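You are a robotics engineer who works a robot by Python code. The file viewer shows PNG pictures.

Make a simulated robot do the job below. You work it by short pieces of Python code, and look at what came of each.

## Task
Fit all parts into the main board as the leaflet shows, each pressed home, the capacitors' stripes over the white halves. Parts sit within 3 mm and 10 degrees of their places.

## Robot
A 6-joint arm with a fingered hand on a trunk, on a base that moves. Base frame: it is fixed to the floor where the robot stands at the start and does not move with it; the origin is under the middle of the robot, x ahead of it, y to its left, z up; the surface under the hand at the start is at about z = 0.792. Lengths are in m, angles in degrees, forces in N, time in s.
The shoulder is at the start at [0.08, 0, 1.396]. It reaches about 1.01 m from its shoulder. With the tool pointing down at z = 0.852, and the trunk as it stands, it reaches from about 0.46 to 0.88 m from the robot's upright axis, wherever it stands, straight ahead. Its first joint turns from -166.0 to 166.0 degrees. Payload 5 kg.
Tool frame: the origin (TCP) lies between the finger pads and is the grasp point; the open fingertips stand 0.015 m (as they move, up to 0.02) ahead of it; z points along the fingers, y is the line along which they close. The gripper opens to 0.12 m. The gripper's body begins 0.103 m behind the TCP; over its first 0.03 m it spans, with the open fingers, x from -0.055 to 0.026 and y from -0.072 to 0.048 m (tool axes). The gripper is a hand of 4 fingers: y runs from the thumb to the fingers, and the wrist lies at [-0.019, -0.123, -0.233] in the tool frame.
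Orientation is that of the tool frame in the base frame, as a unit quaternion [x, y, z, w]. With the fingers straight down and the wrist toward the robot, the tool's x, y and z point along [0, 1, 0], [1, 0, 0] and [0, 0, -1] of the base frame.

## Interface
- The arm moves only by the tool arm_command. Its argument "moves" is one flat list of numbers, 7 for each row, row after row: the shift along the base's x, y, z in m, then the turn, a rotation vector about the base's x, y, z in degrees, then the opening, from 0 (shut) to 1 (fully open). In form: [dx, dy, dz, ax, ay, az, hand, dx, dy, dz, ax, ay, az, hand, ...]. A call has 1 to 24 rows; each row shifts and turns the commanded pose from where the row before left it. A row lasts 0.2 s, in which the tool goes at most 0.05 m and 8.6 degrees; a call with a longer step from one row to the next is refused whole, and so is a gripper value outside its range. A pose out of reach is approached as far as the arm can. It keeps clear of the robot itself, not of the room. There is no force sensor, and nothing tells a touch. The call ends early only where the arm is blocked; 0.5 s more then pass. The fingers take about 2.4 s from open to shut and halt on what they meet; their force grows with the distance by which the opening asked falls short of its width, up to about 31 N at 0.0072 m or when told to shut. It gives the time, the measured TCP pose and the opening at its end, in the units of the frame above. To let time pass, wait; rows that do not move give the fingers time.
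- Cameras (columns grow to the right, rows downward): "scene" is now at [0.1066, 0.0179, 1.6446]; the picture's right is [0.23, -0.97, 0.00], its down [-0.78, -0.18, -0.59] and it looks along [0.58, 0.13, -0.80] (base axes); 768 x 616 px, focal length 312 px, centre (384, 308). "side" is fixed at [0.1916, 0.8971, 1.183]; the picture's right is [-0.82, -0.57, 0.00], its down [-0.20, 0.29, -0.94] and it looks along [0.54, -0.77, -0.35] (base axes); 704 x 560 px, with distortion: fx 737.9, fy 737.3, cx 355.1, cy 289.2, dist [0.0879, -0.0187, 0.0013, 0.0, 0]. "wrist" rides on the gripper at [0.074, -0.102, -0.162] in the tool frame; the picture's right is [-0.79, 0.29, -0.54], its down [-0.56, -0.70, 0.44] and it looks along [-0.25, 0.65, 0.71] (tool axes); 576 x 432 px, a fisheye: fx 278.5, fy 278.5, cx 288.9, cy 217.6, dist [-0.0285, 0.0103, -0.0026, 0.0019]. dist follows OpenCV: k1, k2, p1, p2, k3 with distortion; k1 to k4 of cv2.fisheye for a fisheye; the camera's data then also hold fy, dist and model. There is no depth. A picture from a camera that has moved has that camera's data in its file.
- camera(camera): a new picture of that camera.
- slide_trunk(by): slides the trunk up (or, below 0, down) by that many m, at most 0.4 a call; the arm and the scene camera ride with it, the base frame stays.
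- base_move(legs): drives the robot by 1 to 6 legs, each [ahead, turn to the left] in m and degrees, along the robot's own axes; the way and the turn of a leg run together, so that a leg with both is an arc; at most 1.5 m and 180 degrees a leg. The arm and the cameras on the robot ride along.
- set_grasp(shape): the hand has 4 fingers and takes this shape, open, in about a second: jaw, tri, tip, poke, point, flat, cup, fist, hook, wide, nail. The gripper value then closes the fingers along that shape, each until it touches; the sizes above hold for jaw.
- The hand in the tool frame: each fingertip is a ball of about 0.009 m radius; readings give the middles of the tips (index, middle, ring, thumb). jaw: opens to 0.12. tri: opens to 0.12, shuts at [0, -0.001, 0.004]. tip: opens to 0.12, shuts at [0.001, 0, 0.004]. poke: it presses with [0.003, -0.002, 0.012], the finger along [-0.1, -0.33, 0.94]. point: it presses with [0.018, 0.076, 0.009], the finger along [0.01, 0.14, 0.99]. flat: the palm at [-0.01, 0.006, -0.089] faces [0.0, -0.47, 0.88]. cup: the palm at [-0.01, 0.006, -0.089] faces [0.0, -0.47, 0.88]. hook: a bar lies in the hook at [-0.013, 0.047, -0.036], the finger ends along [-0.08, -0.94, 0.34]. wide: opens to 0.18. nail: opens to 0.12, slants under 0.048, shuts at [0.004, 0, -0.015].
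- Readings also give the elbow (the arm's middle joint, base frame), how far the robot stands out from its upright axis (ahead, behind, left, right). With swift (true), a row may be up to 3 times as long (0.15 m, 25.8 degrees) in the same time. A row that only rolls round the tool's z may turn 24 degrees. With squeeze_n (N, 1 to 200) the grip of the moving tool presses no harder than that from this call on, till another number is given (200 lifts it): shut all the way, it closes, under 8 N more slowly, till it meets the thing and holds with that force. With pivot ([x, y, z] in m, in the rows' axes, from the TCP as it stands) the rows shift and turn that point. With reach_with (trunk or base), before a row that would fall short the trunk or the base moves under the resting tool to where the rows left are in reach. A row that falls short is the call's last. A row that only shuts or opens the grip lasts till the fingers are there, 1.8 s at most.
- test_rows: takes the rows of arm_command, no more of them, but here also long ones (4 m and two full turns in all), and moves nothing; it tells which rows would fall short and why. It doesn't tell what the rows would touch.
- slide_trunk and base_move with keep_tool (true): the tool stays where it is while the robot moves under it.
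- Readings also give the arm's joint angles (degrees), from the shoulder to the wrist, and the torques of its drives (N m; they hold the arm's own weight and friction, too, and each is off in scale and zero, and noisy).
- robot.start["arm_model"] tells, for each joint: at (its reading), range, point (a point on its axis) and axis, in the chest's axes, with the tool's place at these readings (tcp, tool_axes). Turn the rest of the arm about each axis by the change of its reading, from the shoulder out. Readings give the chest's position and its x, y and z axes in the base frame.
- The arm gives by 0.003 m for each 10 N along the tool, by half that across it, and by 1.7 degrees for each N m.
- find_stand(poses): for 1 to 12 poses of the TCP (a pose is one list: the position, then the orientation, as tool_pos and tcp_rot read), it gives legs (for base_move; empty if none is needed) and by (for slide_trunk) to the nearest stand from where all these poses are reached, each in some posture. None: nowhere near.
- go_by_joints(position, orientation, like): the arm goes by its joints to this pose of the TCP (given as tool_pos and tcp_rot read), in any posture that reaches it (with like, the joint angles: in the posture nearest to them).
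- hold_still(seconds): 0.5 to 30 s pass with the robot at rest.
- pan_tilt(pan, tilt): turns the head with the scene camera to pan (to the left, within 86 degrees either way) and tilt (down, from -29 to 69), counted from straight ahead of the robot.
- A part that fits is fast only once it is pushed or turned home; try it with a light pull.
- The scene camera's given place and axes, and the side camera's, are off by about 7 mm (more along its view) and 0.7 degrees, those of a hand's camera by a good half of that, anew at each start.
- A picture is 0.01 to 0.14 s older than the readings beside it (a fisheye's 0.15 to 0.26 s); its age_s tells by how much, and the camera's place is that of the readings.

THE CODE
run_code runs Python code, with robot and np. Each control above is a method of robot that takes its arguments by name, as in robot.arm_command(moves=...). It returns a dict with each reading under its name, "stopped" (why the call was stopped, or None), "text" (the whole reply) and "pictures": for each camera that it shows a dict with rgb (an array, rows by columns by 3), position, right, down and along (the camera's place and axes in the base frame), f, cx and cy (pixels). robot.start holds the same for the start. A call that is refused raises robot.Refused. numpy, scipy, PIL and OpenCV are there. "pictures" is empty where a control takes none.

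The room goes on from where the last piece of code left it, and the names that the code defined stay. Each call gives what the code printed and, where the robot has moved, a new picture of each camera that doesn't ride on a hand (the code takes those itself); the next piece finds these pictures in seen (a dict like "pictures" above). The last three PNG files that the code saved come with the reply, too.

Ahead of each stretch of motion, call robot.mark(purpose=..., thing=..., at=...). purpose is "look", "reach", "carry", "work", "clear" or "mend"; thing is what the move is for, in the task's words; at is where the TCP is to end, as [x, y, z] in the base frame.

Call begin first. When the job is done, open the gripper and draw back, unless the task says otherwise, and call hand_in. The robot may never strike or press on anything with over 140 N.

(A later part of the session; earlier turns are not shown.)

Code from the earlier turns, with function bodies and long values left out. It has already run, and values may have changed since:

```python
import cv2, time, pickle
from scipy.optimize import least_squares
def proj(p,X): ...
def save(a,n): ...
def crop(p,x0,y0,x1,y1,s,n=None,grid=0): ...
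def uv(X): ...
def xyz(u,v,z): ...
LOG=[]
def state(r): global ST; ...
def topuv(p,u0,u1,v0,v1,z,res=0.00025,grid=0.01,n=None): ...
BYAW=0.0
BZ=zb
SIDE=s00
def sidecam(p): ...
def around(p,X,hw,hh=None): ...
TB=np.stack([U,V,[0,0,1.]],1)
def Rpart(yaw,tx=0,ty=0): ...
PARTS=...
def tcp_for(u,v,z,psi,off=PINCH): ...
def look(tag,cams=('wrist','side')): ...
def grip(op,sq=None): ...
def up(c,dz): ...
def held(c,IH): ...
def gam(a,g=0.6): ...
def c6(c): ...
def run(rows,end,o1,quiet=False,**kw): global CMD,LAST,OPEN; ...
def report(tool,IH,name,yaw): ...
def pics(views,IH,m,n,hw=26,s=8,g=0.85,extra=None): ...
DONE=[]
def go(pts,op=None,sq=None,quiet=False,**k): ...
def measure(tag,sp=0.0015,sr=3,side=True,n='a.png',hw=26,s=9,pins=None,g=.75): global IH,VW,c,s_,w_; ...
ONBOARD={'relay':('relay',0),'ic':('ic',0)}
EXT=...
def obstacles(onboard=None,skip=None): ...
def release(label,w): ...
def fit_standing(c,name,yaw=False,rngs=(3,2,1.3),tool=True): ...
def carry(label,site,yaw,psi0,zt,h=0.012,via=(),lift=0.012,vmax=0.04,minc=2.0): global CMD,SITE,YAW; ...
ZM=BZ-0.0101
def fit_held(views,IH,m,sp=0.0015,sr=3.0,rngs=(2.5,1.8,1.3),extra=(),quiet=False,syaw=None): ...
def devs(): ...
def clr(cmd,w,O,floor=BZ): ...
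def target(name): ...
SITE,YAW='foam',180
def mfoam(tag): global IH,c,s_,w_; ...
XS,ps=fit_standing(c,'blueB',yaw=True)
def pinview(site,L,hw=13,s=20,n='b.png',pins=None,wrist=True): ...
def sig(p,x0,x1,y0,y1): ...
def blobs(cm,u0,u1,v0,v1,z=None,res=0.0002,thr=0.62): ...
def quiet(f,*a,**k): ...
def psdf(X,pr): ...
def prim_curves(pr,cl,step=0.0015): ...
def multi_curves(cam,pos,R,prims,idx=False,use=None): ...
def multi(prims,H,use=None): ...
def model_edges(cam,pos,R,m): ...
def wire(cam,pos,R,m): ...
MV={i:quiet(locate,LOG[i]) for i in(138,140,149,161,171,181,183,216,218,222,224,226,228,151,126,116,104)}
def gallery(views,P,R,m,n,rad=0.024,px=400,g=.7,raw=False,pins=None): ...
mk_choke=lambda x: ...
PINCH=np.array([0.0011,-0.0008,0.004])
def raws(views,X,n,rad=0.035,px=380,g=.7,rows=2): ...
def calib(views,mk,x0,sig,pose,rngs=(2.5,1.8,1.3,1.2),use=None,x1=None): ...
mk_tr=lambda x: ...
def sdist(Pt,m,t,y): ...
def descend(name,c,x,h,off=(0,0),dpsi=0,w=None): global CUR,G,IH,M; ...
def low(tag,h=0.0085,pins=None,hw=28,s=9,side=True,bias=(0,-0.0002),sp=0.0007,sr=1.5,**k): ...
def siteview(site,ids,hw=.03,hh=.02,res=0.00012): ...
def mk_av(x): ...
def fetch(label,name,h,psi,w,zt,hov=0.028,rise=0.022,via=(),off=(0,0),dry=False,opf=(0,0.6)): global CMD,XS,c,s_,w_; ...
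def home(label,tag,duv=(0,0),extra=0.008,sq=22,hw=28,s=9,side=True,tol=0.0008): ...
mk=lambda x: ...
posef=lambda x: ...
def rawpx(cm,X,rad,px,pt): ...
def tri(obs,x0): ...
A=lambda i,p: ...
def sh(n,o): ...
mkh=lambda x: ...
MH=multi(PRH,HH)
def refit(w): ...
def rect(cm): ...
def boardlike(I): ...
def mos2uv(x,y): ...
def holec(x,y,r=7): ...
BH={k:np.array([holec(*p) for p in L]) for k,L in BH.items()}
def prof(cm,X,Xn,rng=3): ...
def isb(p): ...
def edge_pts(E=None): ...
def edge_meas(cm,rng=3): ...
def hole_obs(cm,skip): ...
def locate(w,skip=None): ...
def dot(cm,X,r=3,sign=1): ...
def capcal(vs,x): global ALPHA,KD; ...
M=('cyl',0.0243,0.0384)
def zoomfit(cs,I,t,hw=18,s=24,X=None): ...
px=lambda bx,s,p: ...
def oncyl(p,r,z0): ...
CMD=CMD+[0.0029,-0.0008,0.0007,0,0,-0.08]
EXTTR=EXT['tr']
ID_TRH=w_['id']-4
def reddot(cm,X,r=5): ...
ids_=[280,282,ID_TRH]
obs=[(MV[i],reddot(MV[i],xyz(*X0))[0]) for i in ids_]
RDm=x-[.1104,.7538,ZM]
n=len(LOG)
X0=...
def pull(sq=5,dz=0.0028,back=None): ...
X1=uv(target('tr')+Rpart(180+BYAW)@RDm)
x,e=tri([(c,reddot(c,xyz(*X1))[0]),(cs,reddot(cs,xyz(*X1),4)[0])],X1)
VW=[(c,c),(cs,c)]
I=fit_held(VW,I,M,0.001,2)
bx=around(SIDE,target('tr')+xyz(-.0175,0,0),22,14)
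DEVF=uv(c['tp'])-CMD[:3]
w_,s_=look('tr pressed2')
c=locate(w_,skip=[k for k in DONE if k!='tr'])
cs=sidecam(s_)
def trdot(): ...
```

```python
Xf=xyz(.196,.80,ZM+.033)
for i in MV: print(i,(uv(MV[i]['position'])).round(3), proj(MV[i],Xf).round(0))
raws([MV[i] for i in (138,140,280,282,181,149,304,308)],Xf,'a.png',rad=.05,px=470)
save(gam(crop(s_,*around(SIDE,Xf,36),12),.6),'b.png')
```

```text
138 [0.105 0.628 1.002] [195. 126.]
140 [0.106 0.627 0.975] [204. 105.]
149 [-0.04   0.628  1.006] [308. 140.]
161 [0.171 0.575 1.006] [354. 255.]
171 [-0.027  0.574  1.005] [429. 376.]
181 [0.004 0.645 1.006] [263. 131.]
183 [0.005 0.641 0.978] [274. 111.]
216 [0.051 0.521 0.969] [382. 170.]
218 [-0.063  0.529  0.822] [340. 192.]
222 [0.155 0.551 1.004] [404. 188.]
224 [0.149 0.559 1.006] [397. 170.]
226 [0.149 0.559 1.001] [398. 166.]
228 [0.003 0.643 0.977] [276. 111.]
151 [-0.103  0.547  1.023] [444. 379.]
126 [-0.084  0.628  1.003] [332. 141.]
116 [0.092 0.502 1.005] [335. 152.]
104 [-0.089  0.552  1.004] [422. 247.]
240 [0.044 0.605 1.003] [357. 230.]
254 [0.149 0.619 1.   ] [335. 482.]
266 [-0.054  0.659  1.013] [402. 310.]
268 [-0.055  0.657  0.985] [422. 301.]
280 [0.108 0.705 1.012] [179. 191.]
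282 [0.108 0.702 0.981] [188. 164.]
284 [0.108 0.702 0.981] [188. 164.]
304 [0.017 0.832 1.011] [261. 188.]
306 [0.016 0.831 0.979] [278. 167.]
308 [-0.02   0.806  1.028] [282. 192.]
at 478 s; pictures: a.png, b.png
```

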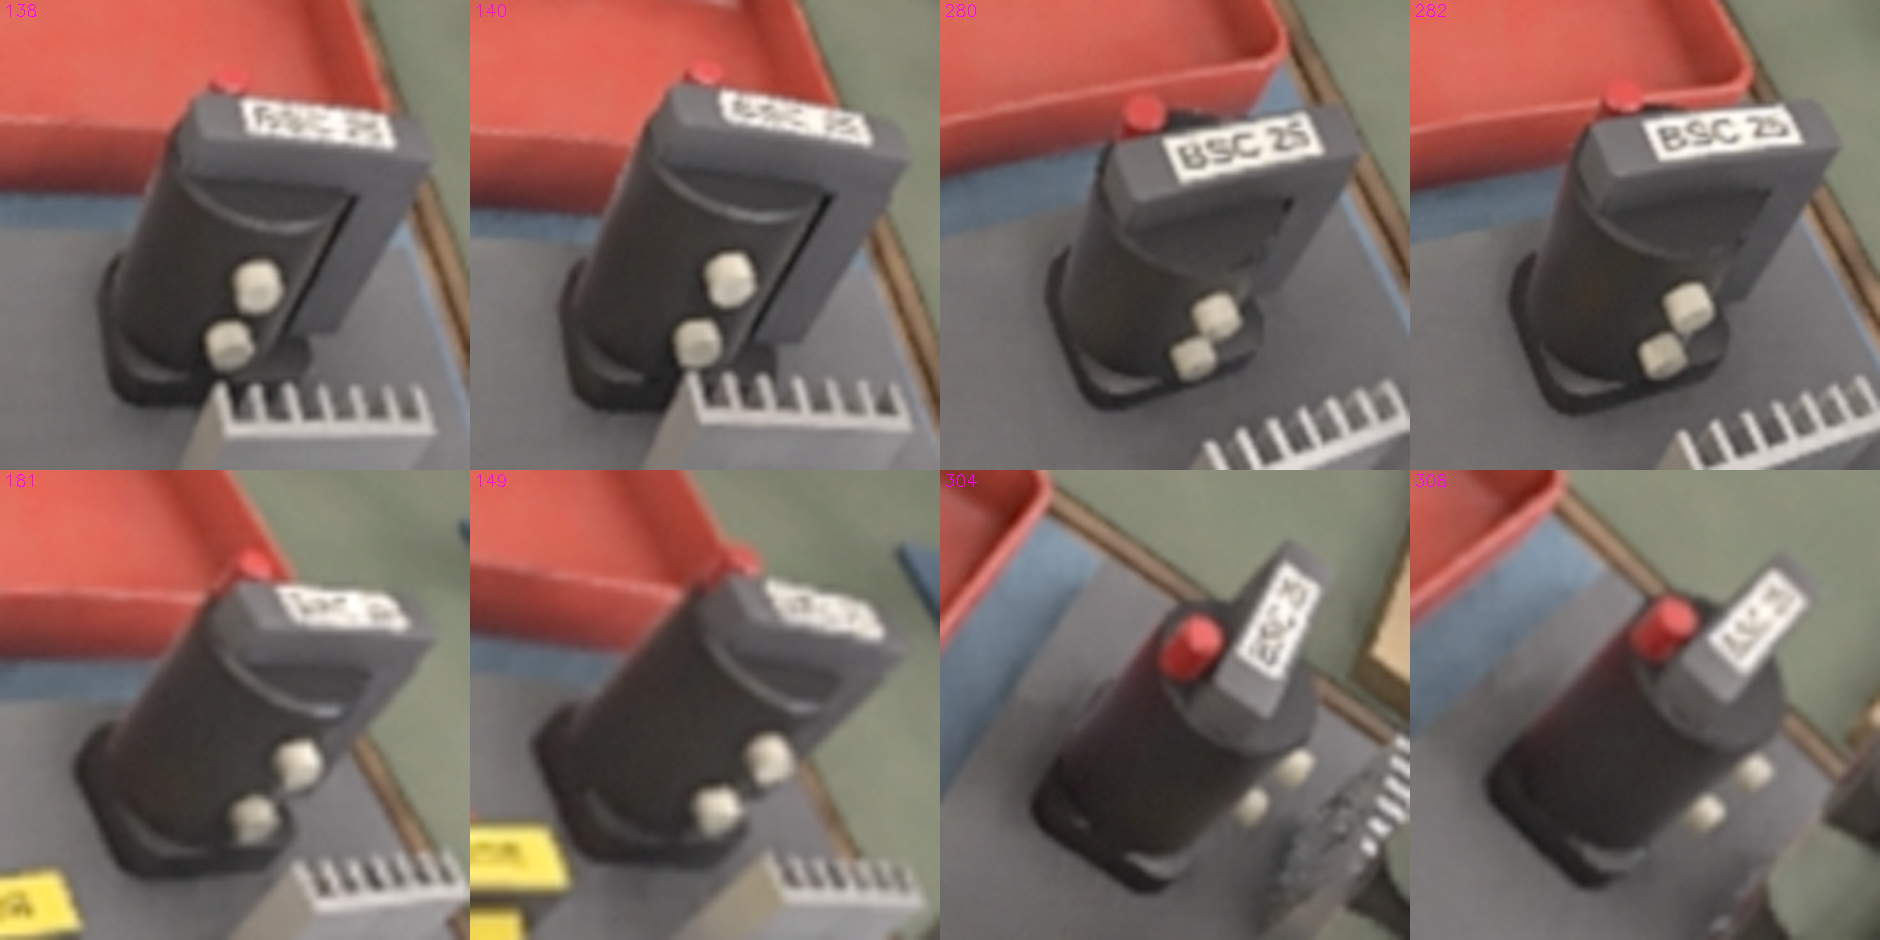

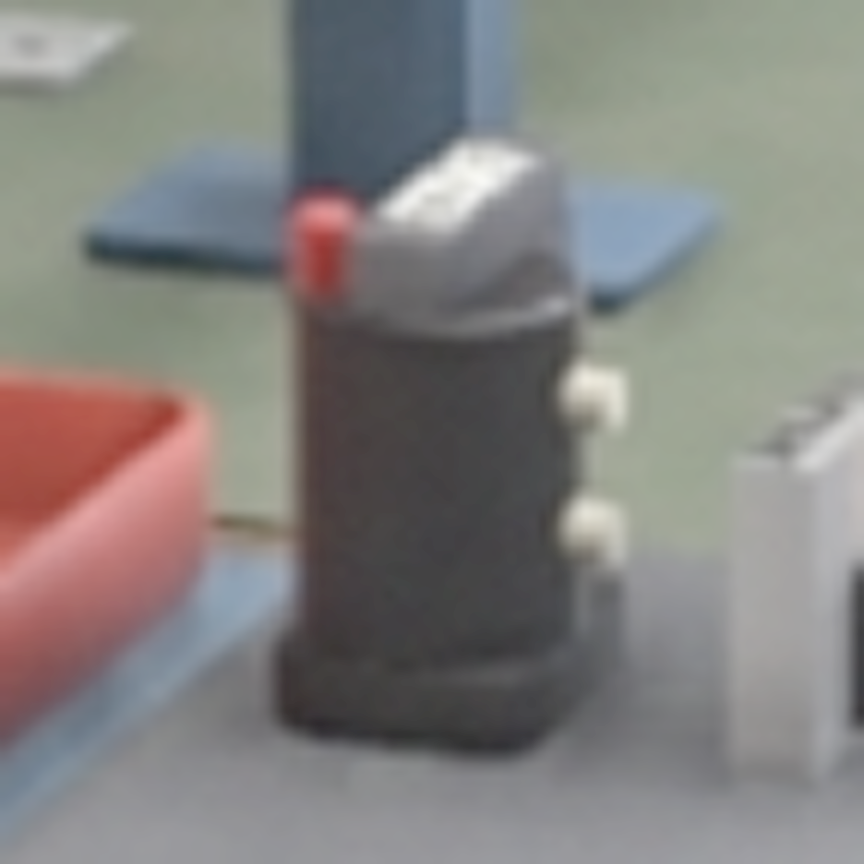

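```python
Af=lambda i,p:(MV[i],rawpx(MV[i],Xf,.05,470,p)[0])
csf=sidecam(s_); bxs=around(SIDE,Xf,36); Sf=lambda p:(csf,px(bxs,12,p))
x0=[.196,.8,ZM+.03]
def sh(n,o): x,e=tri(o,x0); print(n,((x-[0,0,ZM])*1e3).round(1),round(e,2)); return x
sh('knob up',[Af(138,(258,288)),Af(140,(259,281)),Af(280,(277,316)),Af(282,(279,307)),Af(181,(298,296)),Af(149,(298,291)),Af(304,(353,298)),Af(308,(343,301)),Sf((595,398))])
sh('knob low',[Af(138,(229,347)),Af(140,(227,342)),Af(280,(253,359)),Af(282,(252,356)),Af(181,(252,345)),Af(149,(246,341)),Af(304,(310,336)),Af(308,(296,341)),Sf((593,530))])
sh('red top',[Af(138,(232,78)),Af(140,(235,72)),Af(280,(204,110)),Af(282,(216,97)),Af(304,(262,164)),Af(308,(266,144)),Sf((326,210))])
sh('label FL',[Af(138,(247,133)),Af(140,(253,120)),Af(280,(240,185)),Af(282,(246,161)),Af(304,(336,210)),Af(308,(331,202))])
sh('label FR',[Af(138,(398,149)),Af(140,(405,146)),Af(280,(384,151)),Af(282,(395,142)),Af(304,(384,110)),Af(308,(402,130))])
sh('label BL',[Af(138,(241,99)),Af(140,(249,91)),Af(280,(222,140)),Af(282,(230,121)),Af(304,(297,190)),Af(308,(296,175))])
sh('bar top FL',[Af(138,(199,136)),Af(140,(203,121)),Af(280,(196,203)),Af(282,(202,174)),Af(304,(325,247)),Af(308,(313,232))])
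sh('bar top FR',[Af(138,(432,158)),Af(140,(440,156)),Af(280,(417,143)),Af(282,(430,140))])
sh('leg bottom FR',[Af(138,(333,335)),Af(140,(332,343)),Af(280,(334,291)),Af(282,(334,300))])
```

```text
knob up [191.3 776.1  44.4] 1.52
knob low [190.9 776.   27. ] 0.95
red top [183.5 809.5  67.3] 1.3
label FL [183.8 792.9  68. ] 0.84
label FR [214.8 792.6  68.9] 0.8
label BL [183.6 801.8  68.3] 2.55
bar top FL [174.7 791.7  67.4] 1.04
bar top FR [224.1 793.8  66.9] 0.93
leg bottom FR [223.4 790.8  13.5] 0.98
at 478 s; pictures: none, as the robot has not moved
```

```python
# x: u,v (can axis), can r, can top, base w, d, h, bar x0, x1, depth, top, leg x0, leg z0, base dx
mkf=lambda x:[('c',2,x[6],x[3],0,0,x[2]),('b',x[13],0,0,x[4],x[5],x[6]),('b',(x[7]+x[8])/2,0,x[3],x[8]-x[7],x[9],x[10]-x[3]),('b',(x[11]+x[8])/2,0,x[12],x[8]-x[11],x[9],x[3]-x[12])]
x0=[.191,.7978,.0175,.056,.040,.038,.008,-.017,.033,.0115,.0678,.021,.0135,0]; sg=[.001]*14
vF=[(MV[i],MV[i]) for i in (138,140,280,282,181,183,149,304,308)]+[(csf,None)]
XF=calib(vF,mkf,x0,sg,posef,rngs=(2.5,2,1.5,1.2,1.2))
gallery([MV[i] for i in (138,280,149,304)]+[csf],*posef(XF),multi(mkf(XF),.067),'a.png',rad=.05,px=390,g=.6)
```

```text
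[ 1.9204e+02  7.9757e+02  1.8620e+01  5.6360e+01  4.2870e+01  3.5350e+01  8.5400e+00 -1.9190e+01  3.3370e+01  1.0290e+01  6.8600e+01  2.1170e+01  1.1120e+01 -9.0000e-02] [305, 275, 290, 270, 263, 261, 263, 226, 264, 254] med 0.66
at 478 s; pictures: a.png
```

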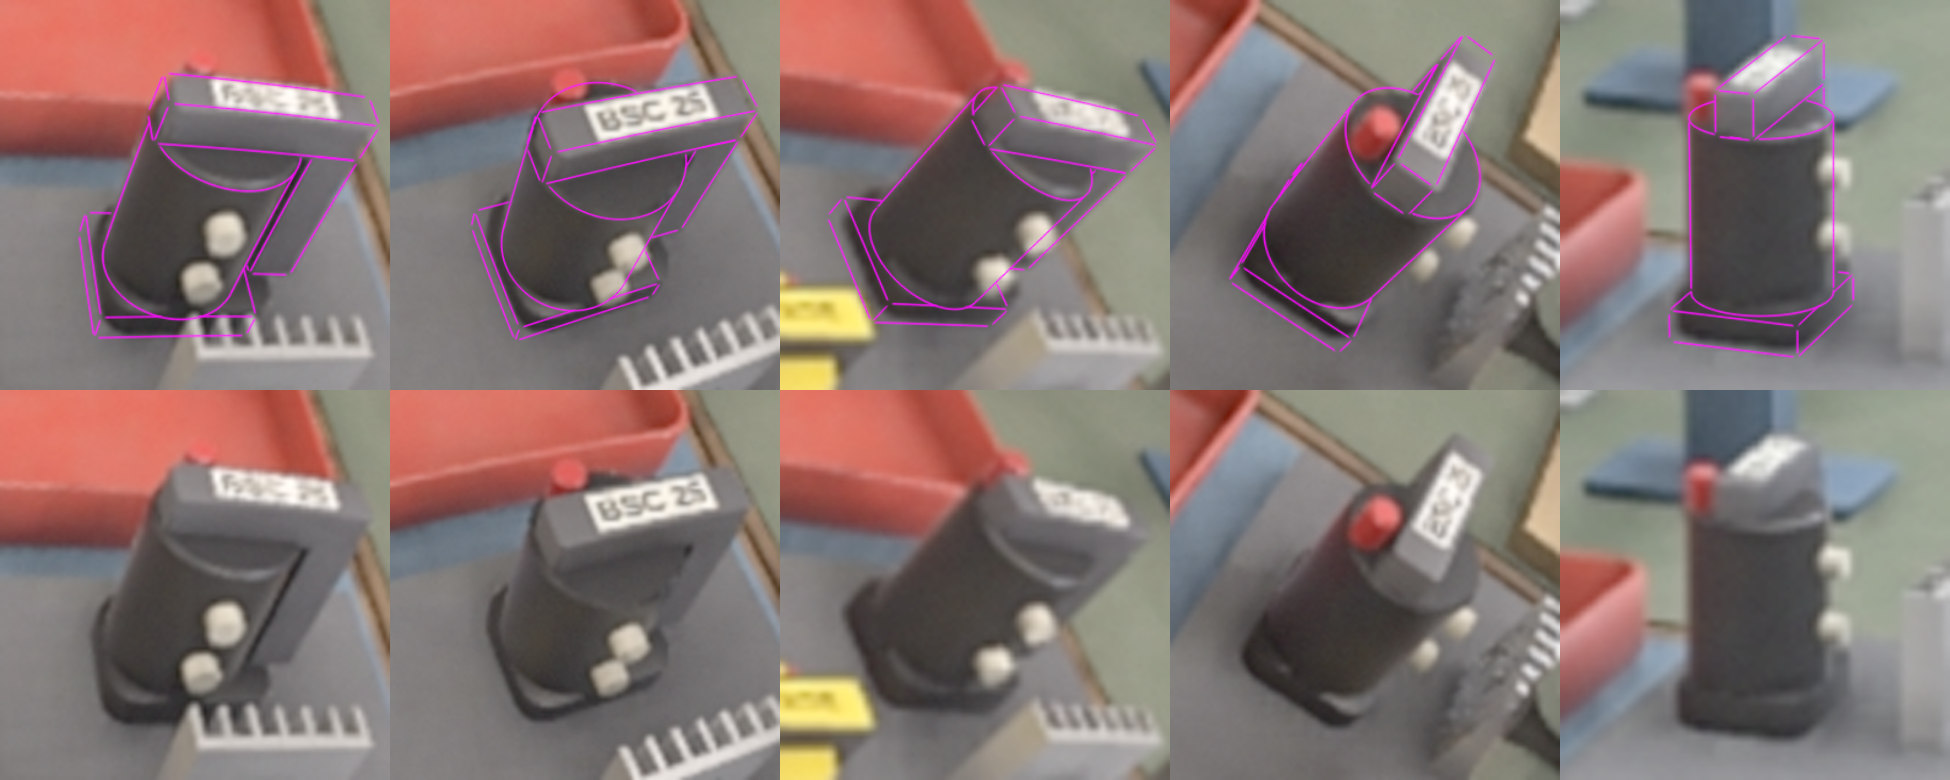

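```python
PARTS['fb']=[PARTS['fb'][0],XF[0],XF[1],0]
EXT['fb']=multi([('c',2,0,.0565,0,0,.0187),('b',.001,0,0,.046,.037,.0085),('b',.007,0,.056,.052,.0115,.0125),('b',.027,0,.011,.0125,.0115,.046),('c',1,-.0245,-.017,-.001,.044,.0045),('c',1,-.0245,-.017,-.001,.027,.0045),('c',2,.056,.0675,-.0085,.012,.0045)],.068)
ob=dict(ONBOARD)
for h in(.033,.036):
  for du in (0,.0034,.0067,.010,.0134):
    for dv in (0,-.002):
      g=c6(tcp_for(PARTS['hsB'][1]+du,PARTS['hsB'][2]+dv,ZM+h,-4,PINCH)); print(h,du,dv,[clr(g,w,obstacles(ob,'hsB'),ZM)[0][0] for w in(.0075,.016,.020)], clr(g,.016,[o for o in obstacles(ob) if o[0]=='hsB'])[0])
t1=uv(target('hs1')); t2=uv(target('hs2'))
for h in(.031,.033):
    p=c6(tcp_for(t1[0]-.003,t1[1],BZ+h,86,PINCH)); print('hs1',[clr(p,w,obstacles(ob,'hsA'))[0] for w in(.0075,.018,.024)])
    p=c6(tcp_for(t2[0],t2[1]+.003,BZ+h,-4,PINCH)); print('hs2',[clr(p,w,obstacles(ob,'hsB'))[0] for w in(.0075,.018,.024)])
```

```text
0.033 0 0 [(-6.1, 'fb'), (-9.8, 'fb'), (-11.5, 'fb')] [(1.1, 'hsB')]
0.033 0 -0.002 [(-4.2, 'fb'), (-8.0, 'fb'), (-9.8, 'fb')] [(1.3, 'hsB')]
0.033 0.0034 0 [(-4.6, 'fb'), (-8.1, 'fb'), (-9.6, 'fb')] [(1.1, 'hsB')]
0.033 0.0034 -0.002 [(-3.1, 'fb'), (-6.4, 'fb'), (-8.0, 'fb')] [(1.3, 'hsB')]
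0.033 0.0067 0 [(-3.0, 'fb'), (-6.1, 'fb'), (-7.4, 'fb')] [(1.1, 'hsB')]
0.033 0.0067 -0.002 [(-1.8, 'fb'), (-4.5, 'fb'), (-6.0, 'fb')] [(1.3, 'hsB')]
0.033 0.01 0 [(-1.4, 'fb'), (-4.4, 'fb'), (-6.4, 'fb')] [(1.5, 'hsB')]
0.033 0.01 -0.002 [(-0.2, 'fb'), (-2.4, 'fb'), (-4.4, 'fb')] [(1.3, 'hsB')]
0.033 0.0134 0 [(-0.4, 'fb'), (-4.4, 'fb'), (-6.4, 'fb')] [(1.7, 'hsB')]
0.033 0.0134 -0.002 [(1.0, 'fb'), (-2.4, 'fb'), (-4.4, 'fb')] [(1.3, 'hsB')]
0.036 0 0 [(-5.8, 'fb'), (-8.7, 'fb'), (-8.9, 'fb')] [(1.7, 'hsB')]
0.036 0 -0.002 [(-4.0, 'fb'), (-7.6, 'fb'), (-8.7, 'fb')] [(1.3, 'hsB')]
0.036 0.0034 0 [(-4.5, 'fb'), (-7.6, 'fb'), (-8.6, 'fb')] [(1.7, 'hsB')]
0.036 0.0034 -0.002 [(-2.7, 'fb'), (-6.2, 'fb'), (-7.6, 'fb')] [(1.3, 'hsB')]
0.036 0.0067 0 [(-2.8, 'fb'), (-5.8, 'fb'), (-7.1, 'fb')] [(1.7, 'hsB')]
0.036 0.0067 -0.002 [(-1.1, 'fb'), (-4.3, 'fb'), (-5.7, 'fb')] [(1.3, 'hsB')]
0.036 0.01 0 [(-0.8, 'fb'), (-3.6, 'fb'), (-5.2, 'fb')] [(1.7, 'hsB')]
0.036 0.01 -0.002 [(0.8, 'fb'), (-2.2, 'fb'), (-3.5, 'fb')] [(1.3, 'hsB')]
0.036 0.0134 0 [(0.4, 'fb'), (-3.5, 'fb'), (-5.2, 'fb')] [(1.7, 'hsB')]
0.036 0.0134 -0.002 [(2.3, 'fb'), (-1.7, 'fb'), (-3.5, 'fb')] [(1.3, 'hsB')]
hs1 [[(10.1, 'tr'), (33.5, 'big')], [(5.7, 'tr'), (35.1, 'big')], [(3.5, 'tr'), (35.2, 'blueB')]]
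hs2 [[(11.5, 'brownB'), (29.0, 'tr')], [(7.5, 'brownB'), (29.3, 'tr')], [(4.8, 'brownB'), (29.5, 'tr')]]
hs1 [[(11.2, 'tr'), (33.5, 'big')], [(7.0, 'tr'), (35.1, 'big')], [(4.5, 'tr'), (35.8, 'blueB')]]
hs2 [[(12.7, 'brownB'), (29.3, 'tr')], [(8.3, 'brownB'), (29.3, 'tr')], [(5.8, 'brownB'), (29.5, 'tr')]]
at 478 s; pictures: none, as the robot has not moved
```

```python
robot.mark(purpose='clear',thing='transformer',at=xyz(*up(CMD,0.04)[:3]).tolist())
go([CMD+[-0.0004,0.0011,0.0066,0,0,0]],vmax=0.004,ease=False,quiet=True)
run([[0,0,0,0,0,0,0.051/0.12]],CMD,0.051/0.12,quiet=True)
ps=fetch('heat sink','hsA',0.034,-4,0.021,0.868,hov=0.024,rise=0.032,opf=(0.3,0.8))
gallery([c,sidecam(s_)],*ps,MH,'a.png',rad=.045,px=500)
cs=sidecam(s_); print('tr dot in side view: px off',(reddot(cs,xyz(*X1),4)[0]-proj(cs,xyz(*X1))).round(2))
```

```text
clear (np.float64(11.2), 'brownB') (np.float64(7.9), 'tr') at grasp ([(108.0, 'fb'), (124.2, 'whiteA')], 25.0)
t 484.1 cmd [ 23.2 803.4 856.4] [-4.  0.  0.] err [-2.2  4.  -0.6] w 0.0189 tq [2.11, 20.05, -1.68, 11.4, -0.54, 0.86, 0.06] trunk 0.147
loc corners 7 foam 2 holes 6 edges [ 0 30  0 37] dev [-2.86  3.55  0.68] [-0.04 -0.05  0.15] sd [0.15 0.12 0.3 ] med 0.11
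hsA stands off by mm [-0.25 -0.1 ] n 159
w 0.0189 [[0.0014, 0.0186, 0.0055], [-0.0003, -0.0213, 0.0041]]
tr dot in side view: px off [ 0.19 -0.02]
at 485 s; pictures: scene, side, a.png
```

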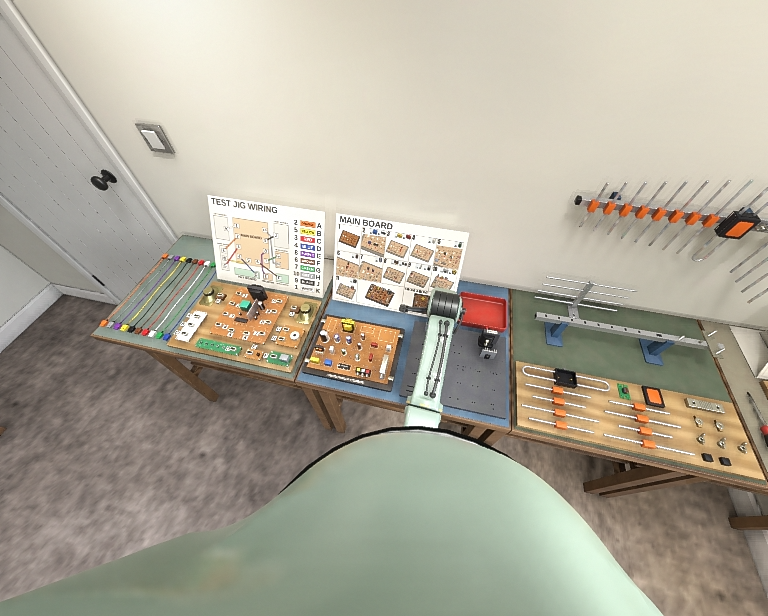

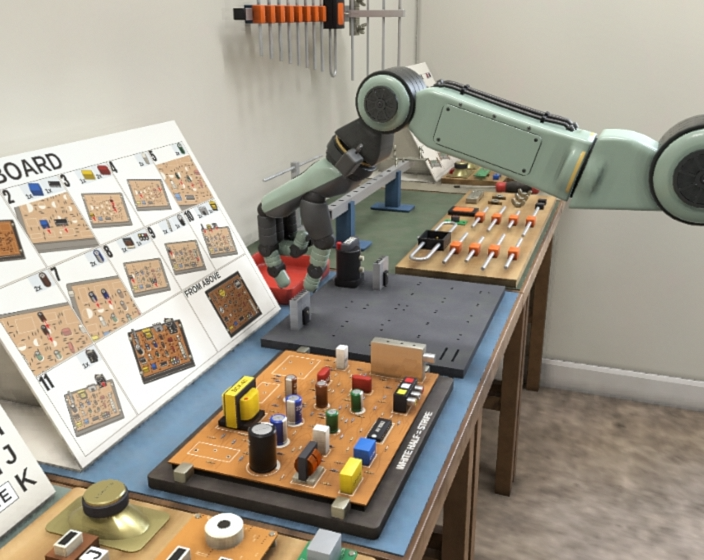

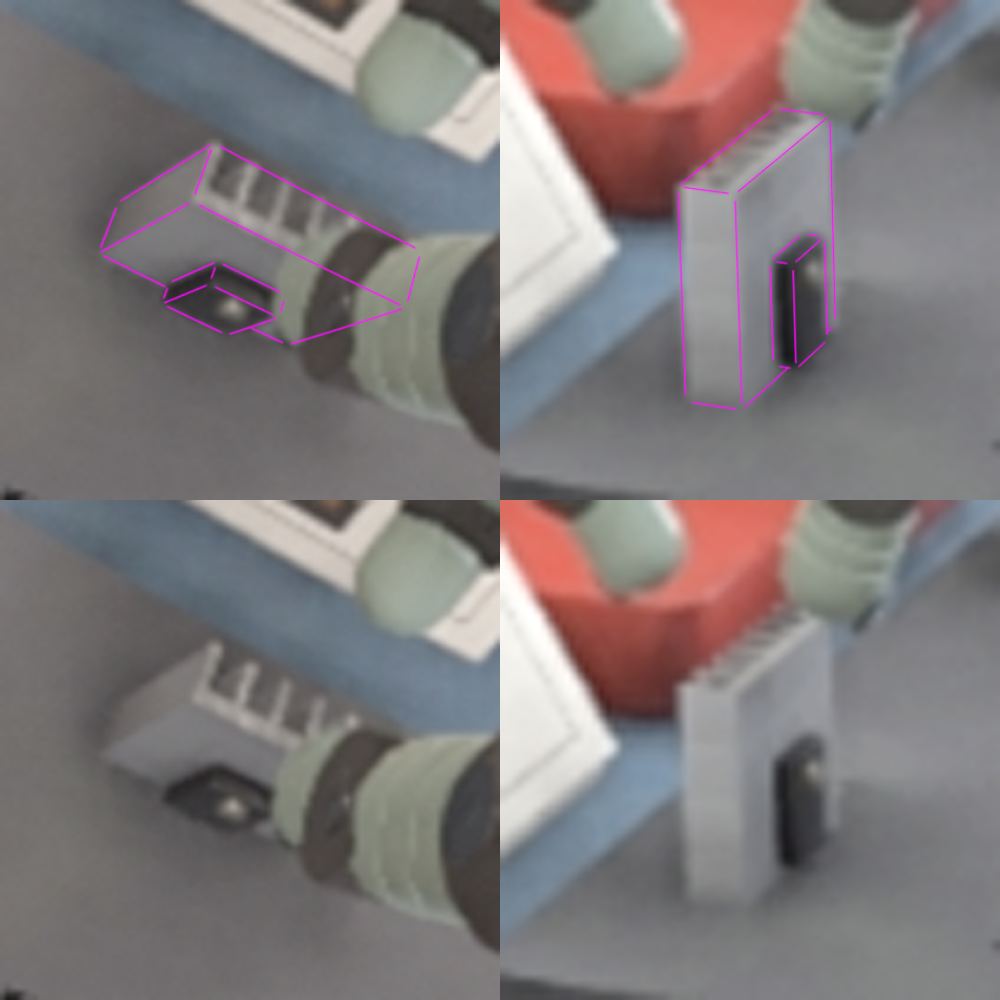

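```python
DEVEST=np.array([-.0024,.0030,-.0008]); ID_HA=w_['id']
descend('hsA',c,XS,0.034,off=(0,-0.0007))
grip(0,12)
w_,s_=look('hsA gripped'); c=locate(w_); MV[w_['id']]=c
print(ST['width'],[ST['fingertips'][i] for i in(0,3)])
m,u,v,y=PARTS['hsA']; IH=(c['tR'].T@(xyz(u,v,ZM)-c['tp']),c['tR'].T@Rpart(0))
VW=[(c,c),(sidecam(s_),c)]; IH=fit_held(VW,IH,M,0.001,2); print(IH[0]*1e3, uv(held(c,IH)[0]), np.degrees((TB.T@held(c,IH)[1])[:2,2]))
pics(VW,IH,M,'a.png',hw=40,s=7,g=.75)
```

```text
clear ([(108.1, 'fb'), (123.6, 'whiteA')], 25.0)
t 485.8 cmd [ 24.3 799.5 829.9] [-4.  0.  0.] err [-2.4  2.8 -1.2] w 0.0189 tq [2.42, 20.83, -1.8, 10.98, -0.49, 0.97, 0.03] trunk 0.147
t 487.1 cmd [ 24.3 799.5 829.9] [-4.  0.  0.] err [-2.3  3.2 -1.2] w 0.006 tq [2.25, 19.98, -1.8, 11.26, -0.46, 0.88, 0.04] trunk 0.147
loc corners 7 foam 2 holes 6 edges [ 0 29  0 35] dev [-2.61  3.48  0.52] [-0.05 -0.07  0.18] sd [0.11 0.09 0.28] med 0.16
0.0061 [[0.0019, 0.0116, 0.0051], [0.0004, -0.0132, 0.0029]]
fit: shift mm(tool) [ 0.46 -0.51 -0.46] rot deg(tool) [ 1.1 -0.4 -1.8] sd rot [0.2 0.2 0.3] n/med [(126, 0.25), (155, 0.22)]
[ 1.4392105  -0.96735182 37.37419771] [0.02018861 0.80207612 0.79302419] [-0.37572575  1.10746541]
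at 488 s; pictures: scene, side, a.png
```

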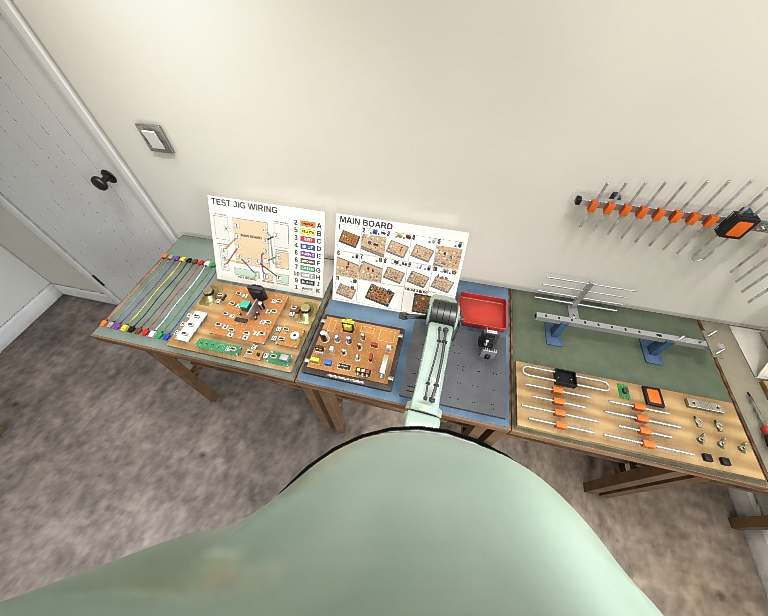

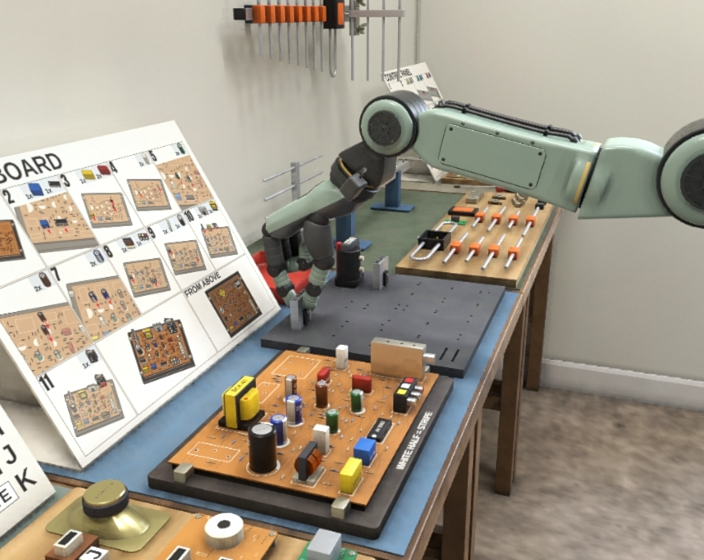

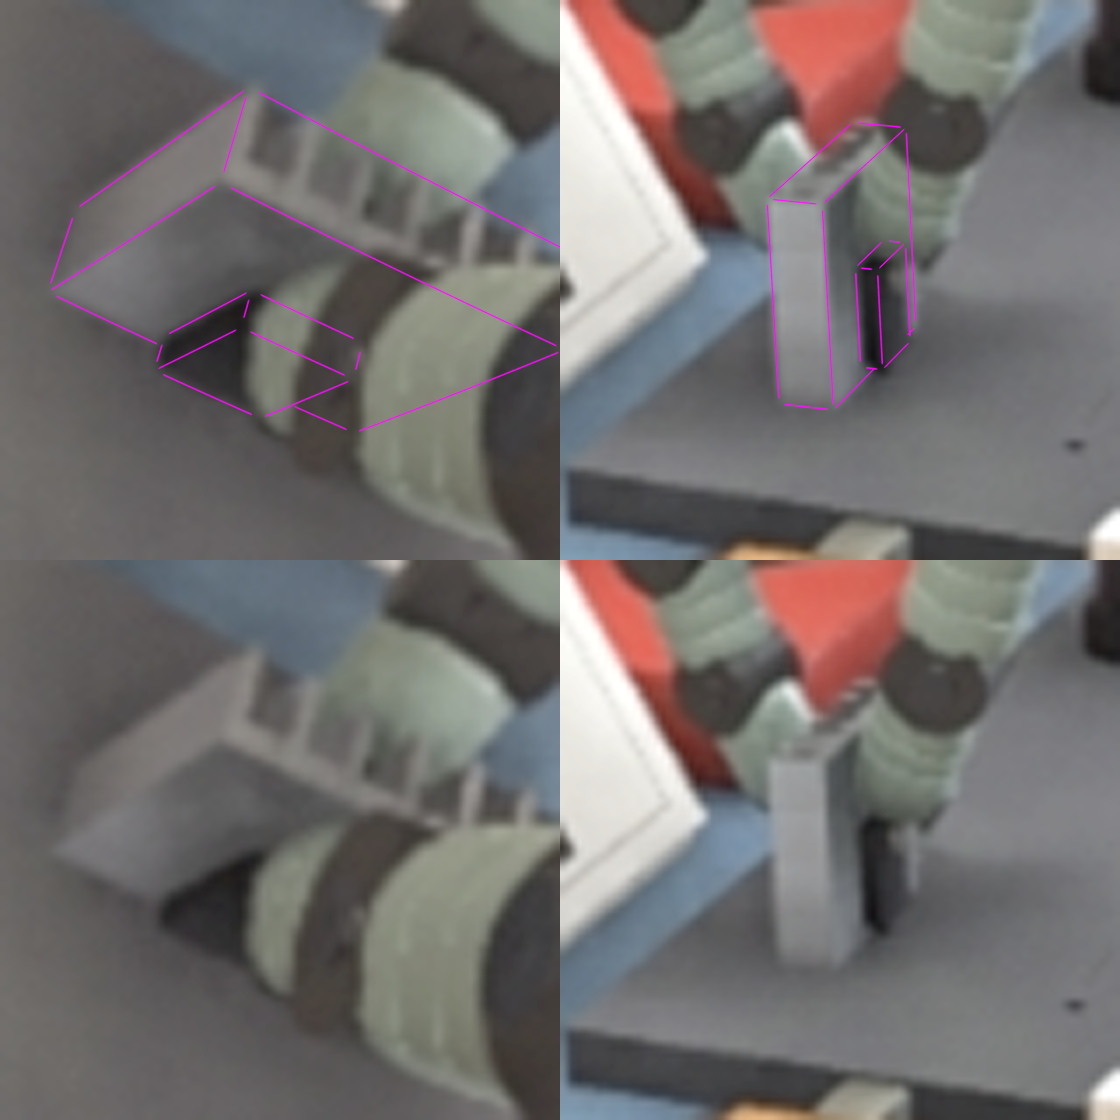

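```python
_target0=globals().get('_target0',target); TOFF={'hs2':np.array([-0.00003,0.00325]),'hs1':np.array([-0.00327,0.00027])}
def target(n): return _target0(n)+(xyz(*TOFF[n],0) if n in TOFF else 0)
PH=[(-.017,0),(.017,0),(0,-.00585)]
EXTH=EXT['hsA']; EXT['hsA']=('box',.042,.022,.042)
carry('heat sink','hs2',0,-4,0.863,h=0.012)
d=measure('hs2 over site',pins=PH,hw=44,s=7,sp=0.001,sr=2)
cs=sidecam(s_); u,v=PARTS['hsA'][1:3]
a=gam(topuv(cs,u-.03,u+.03,v-.015,v+.015,ZM,res=0.0001),.7).copy()
for p in PH: cv2.drawMarker(a,(int((.03+p[0])/.0001),int((.015-p[1])/.0001)),(0,255,255),0,14)
save(a,'b.png')
```

```text
clear (np.float64(19.0), 'brownB/part') seated (np.float64(0.005494115271394467), 'brownB')
t 490.0 cmd [-180.5  756.4  852.8] [-5.5  1.1  0.3] err [-1.7  1.9 -0.5] w 0.0061 tq [2.75, 19.72, -2.01, 11.16, -1.02, 0.92, 0.0] trunk 0.147
loc corners 8 foam 0 holes 6 edges [28 18  0 25] dev [-2.29  3.39  0.16] [-0.06 -0.04  0.33] sd [0.12 0.11 0.12] med 0.16
w 0.0061 [[0.0019, 0.0116, 0.0051], [0.0004, -0.0132, 0.0029]]
fit: shift mm(tool) [ 0.11 -0.57 -1.47] rot deg(tool) [-0.4  0.3  0.5] sd rot [0.2 0.2 0.2] n/med [(119, 0.19), (145, 0.17)]
hs2 foot off mm (u,v,z) [-0.15 -0.02 14.42] yaw off -0.2 lean of axis to u,v deg [ 0.2 -0.4]
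at 490 s; pictures: scene, side, a.png, b.png
```

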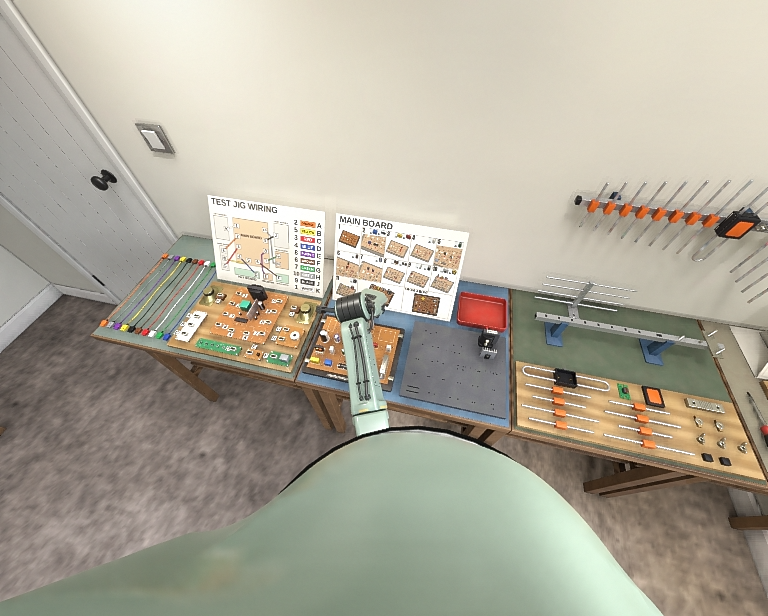

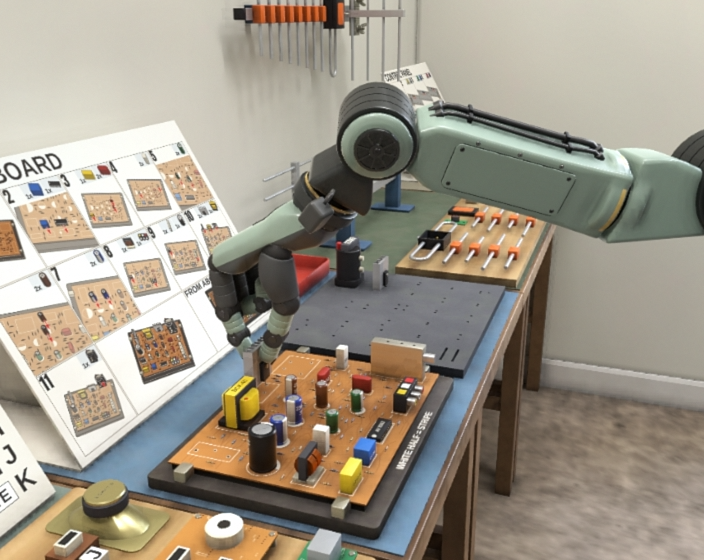

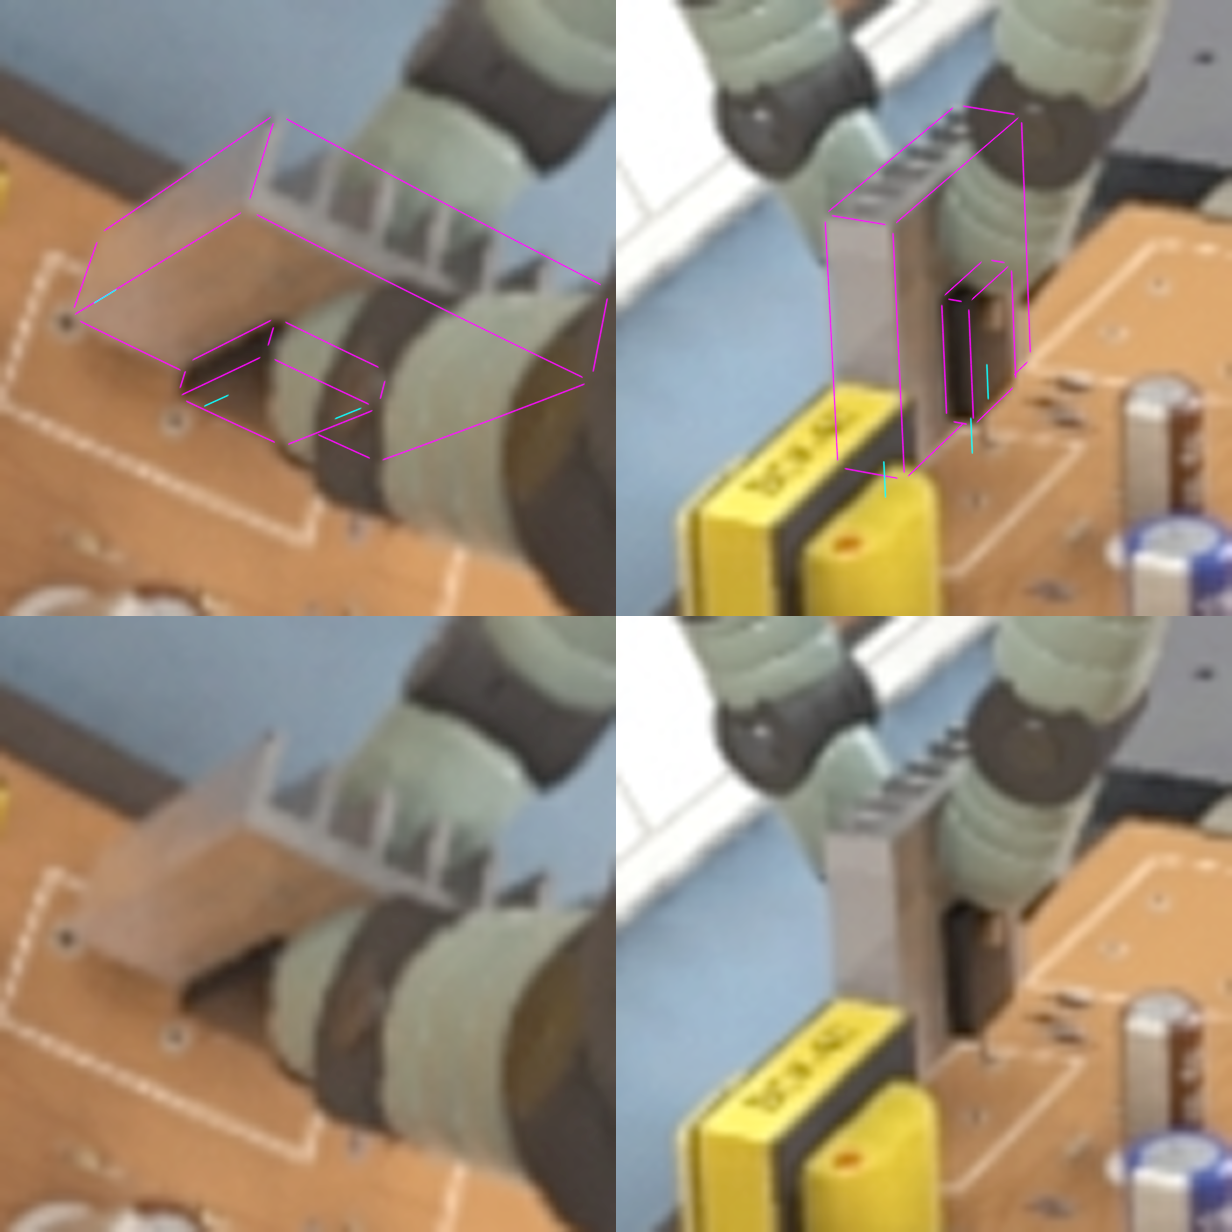

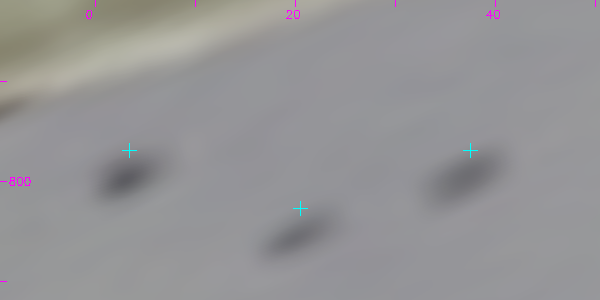

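```python
def bp(cm,q,z): return least_squares(lambda x:proj(cm,xyz(x[0],x[1],z))-q,[0,.75],x_scale=.001).x
def foamhole(cm,X):
    q=proj(cm,X); xi,yi=np.round(q).astype(int); g=cm['rgb'].astype(float).mean(2); p=g[yi-2:yi+3,xi-3:xi+4]; yy,xx=np.mgrid[-2:3,-3:4]
    w=np.clip(np.percentile(p,70)-p-2,0,None)**1.5; return np.array([xi+(w*xx).sum()/w.sum(),yi+(w*yy).sum()/w.sum()])
hs=np.array([bp(cs,foamhole(cs,xyz(u+a,v+b-.0028,ZM)),ZM) for a,b in PH]); print(((hs-[u,v])*1e3).round(2))
sh_=sidecam(LOG[ID_HA+1]); xs_,_=fit_standing(sh_,'hsA',tool=False); 
pose_=lambda x:(xyz(u+x[0],v+x[1],ZM),Rpart(0))
lat=np.array([0,0.]); dd=np.array([u,v])-uv(SIDE['position'])[:2]; dd/=np.linalg.norm(dd); lat=np.array([dd[1],-dd[0]])
rel=hs-[u,v]-xs_[:2]; print('pins y from lateral only',[round(1e3*(r_@lat-a*lat[0])/lat[1],2) for r_,(a,b) in zip(rel,PH)], (rel*1e3).round(2))
bx=around(SIDE,target('hs2')+xyz(0,-.006,.008),14); save(gam(crop(s_,*bx,30),.8),'a.png'); print(bx)
```

```text
[[-17.24  -2.6 ]
 [ 16.42  -2.74]
 [  0.02  -8.48]]
hsA stands off by mm [-0.28 -0.37] n 207
pins y from lateral only [np.float64(-2.25), np.float64(-2.23), np.float64(-8.25)] [[-16.96  -2.23]
 [ 16.7   -2.37]
 [  0.29  -8.11]]
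(249, 371, 277, 399)
at 490 s; pictures: a.png
```

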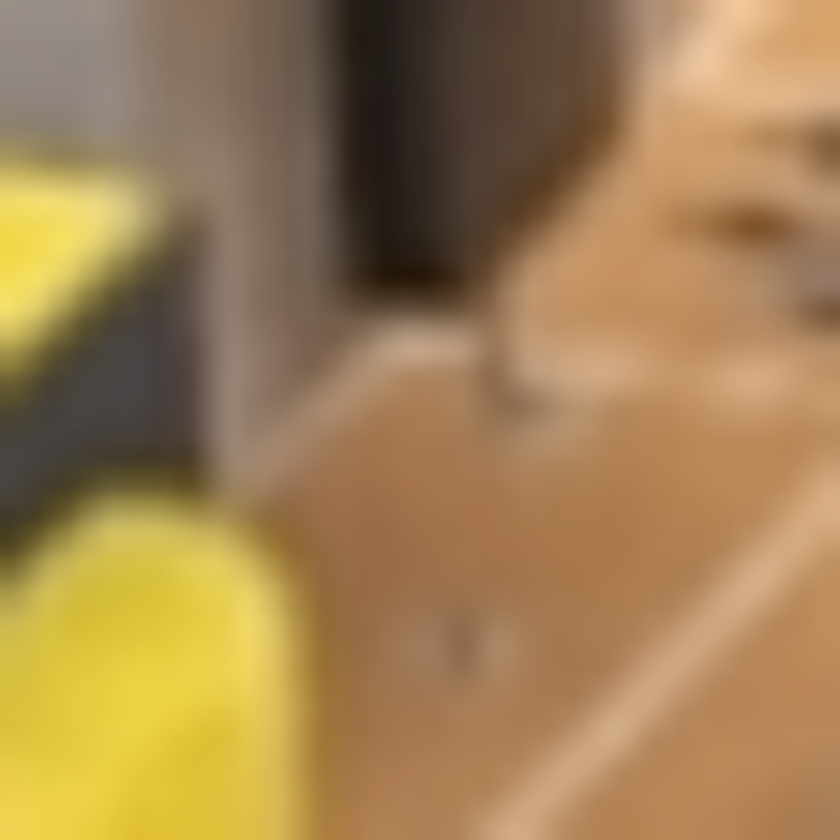

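```python
PH=[(-.017,-.0024),(.017,-.0024),(0,-.00825)]
TOFF={'hs2':np.array([-0.00003,0.00565]),'hs1':np.array([-0.00567,0.00027])}
p_,R_=held(c,IH); print('pin predicted',proj(cs,p_+R_@[0,-.00825,-.003]).round(2),'seen x',px(bx,30,(490,350)).round(2))
d,yw,ln=low('hs2',h=0.0082,pins=PH,hw=44,s=7,bias=(0,-0.0002),sp=0.0005,sr=1)
bx=around(SIDE,xyz(*BH['hs2'][1],BZ),12); save(np.hstack([gam(crop(s_,*bx,28),.8),gam(crop(c,*around(c,xyz(*BH['hs2'][1],BZ),12),28),.8)]),'b.png')
```

```text
pin predicted [265.32 383.12] seen x [264.85 382.18]
t 491.3 cmd [-180.4  758.8  846.6] [-5.3  0.7  0.1] err [-1.3  3.1 -0.7] w 0.0061 tq [2.42, 19.97, -1.9, 10.59, -1.09, 0.79, 0.07] trunk 0.147
loc corners 8 foam 0 holes 4 edges [27 18  0 25] dev [-2.69  3.19 -0.74] [0.   0.14 0.17] sd [0.11 0.11 0.12] med 0.17
w 0.0061 [[0.0019, 0.0116, 0.0051], [0.0004, -0.0132, 0.0029]]
fit: shift mm(tool) [ 0.07 -0.21 -0.18] rot deg(tool) [-0.1 -0.5  0.6] sd rot [0.2 0.2 0.2] n/med [(125, 0.23), (135, 0.21)]
hs2 foot off mm (u,v,z) [-0.37 -0.51  7.49] yaw off -0.8 lean of axis to u,v deg [-0.3 -0.2]
at 492 s; pictures: scene, side, a.png, b.png
```

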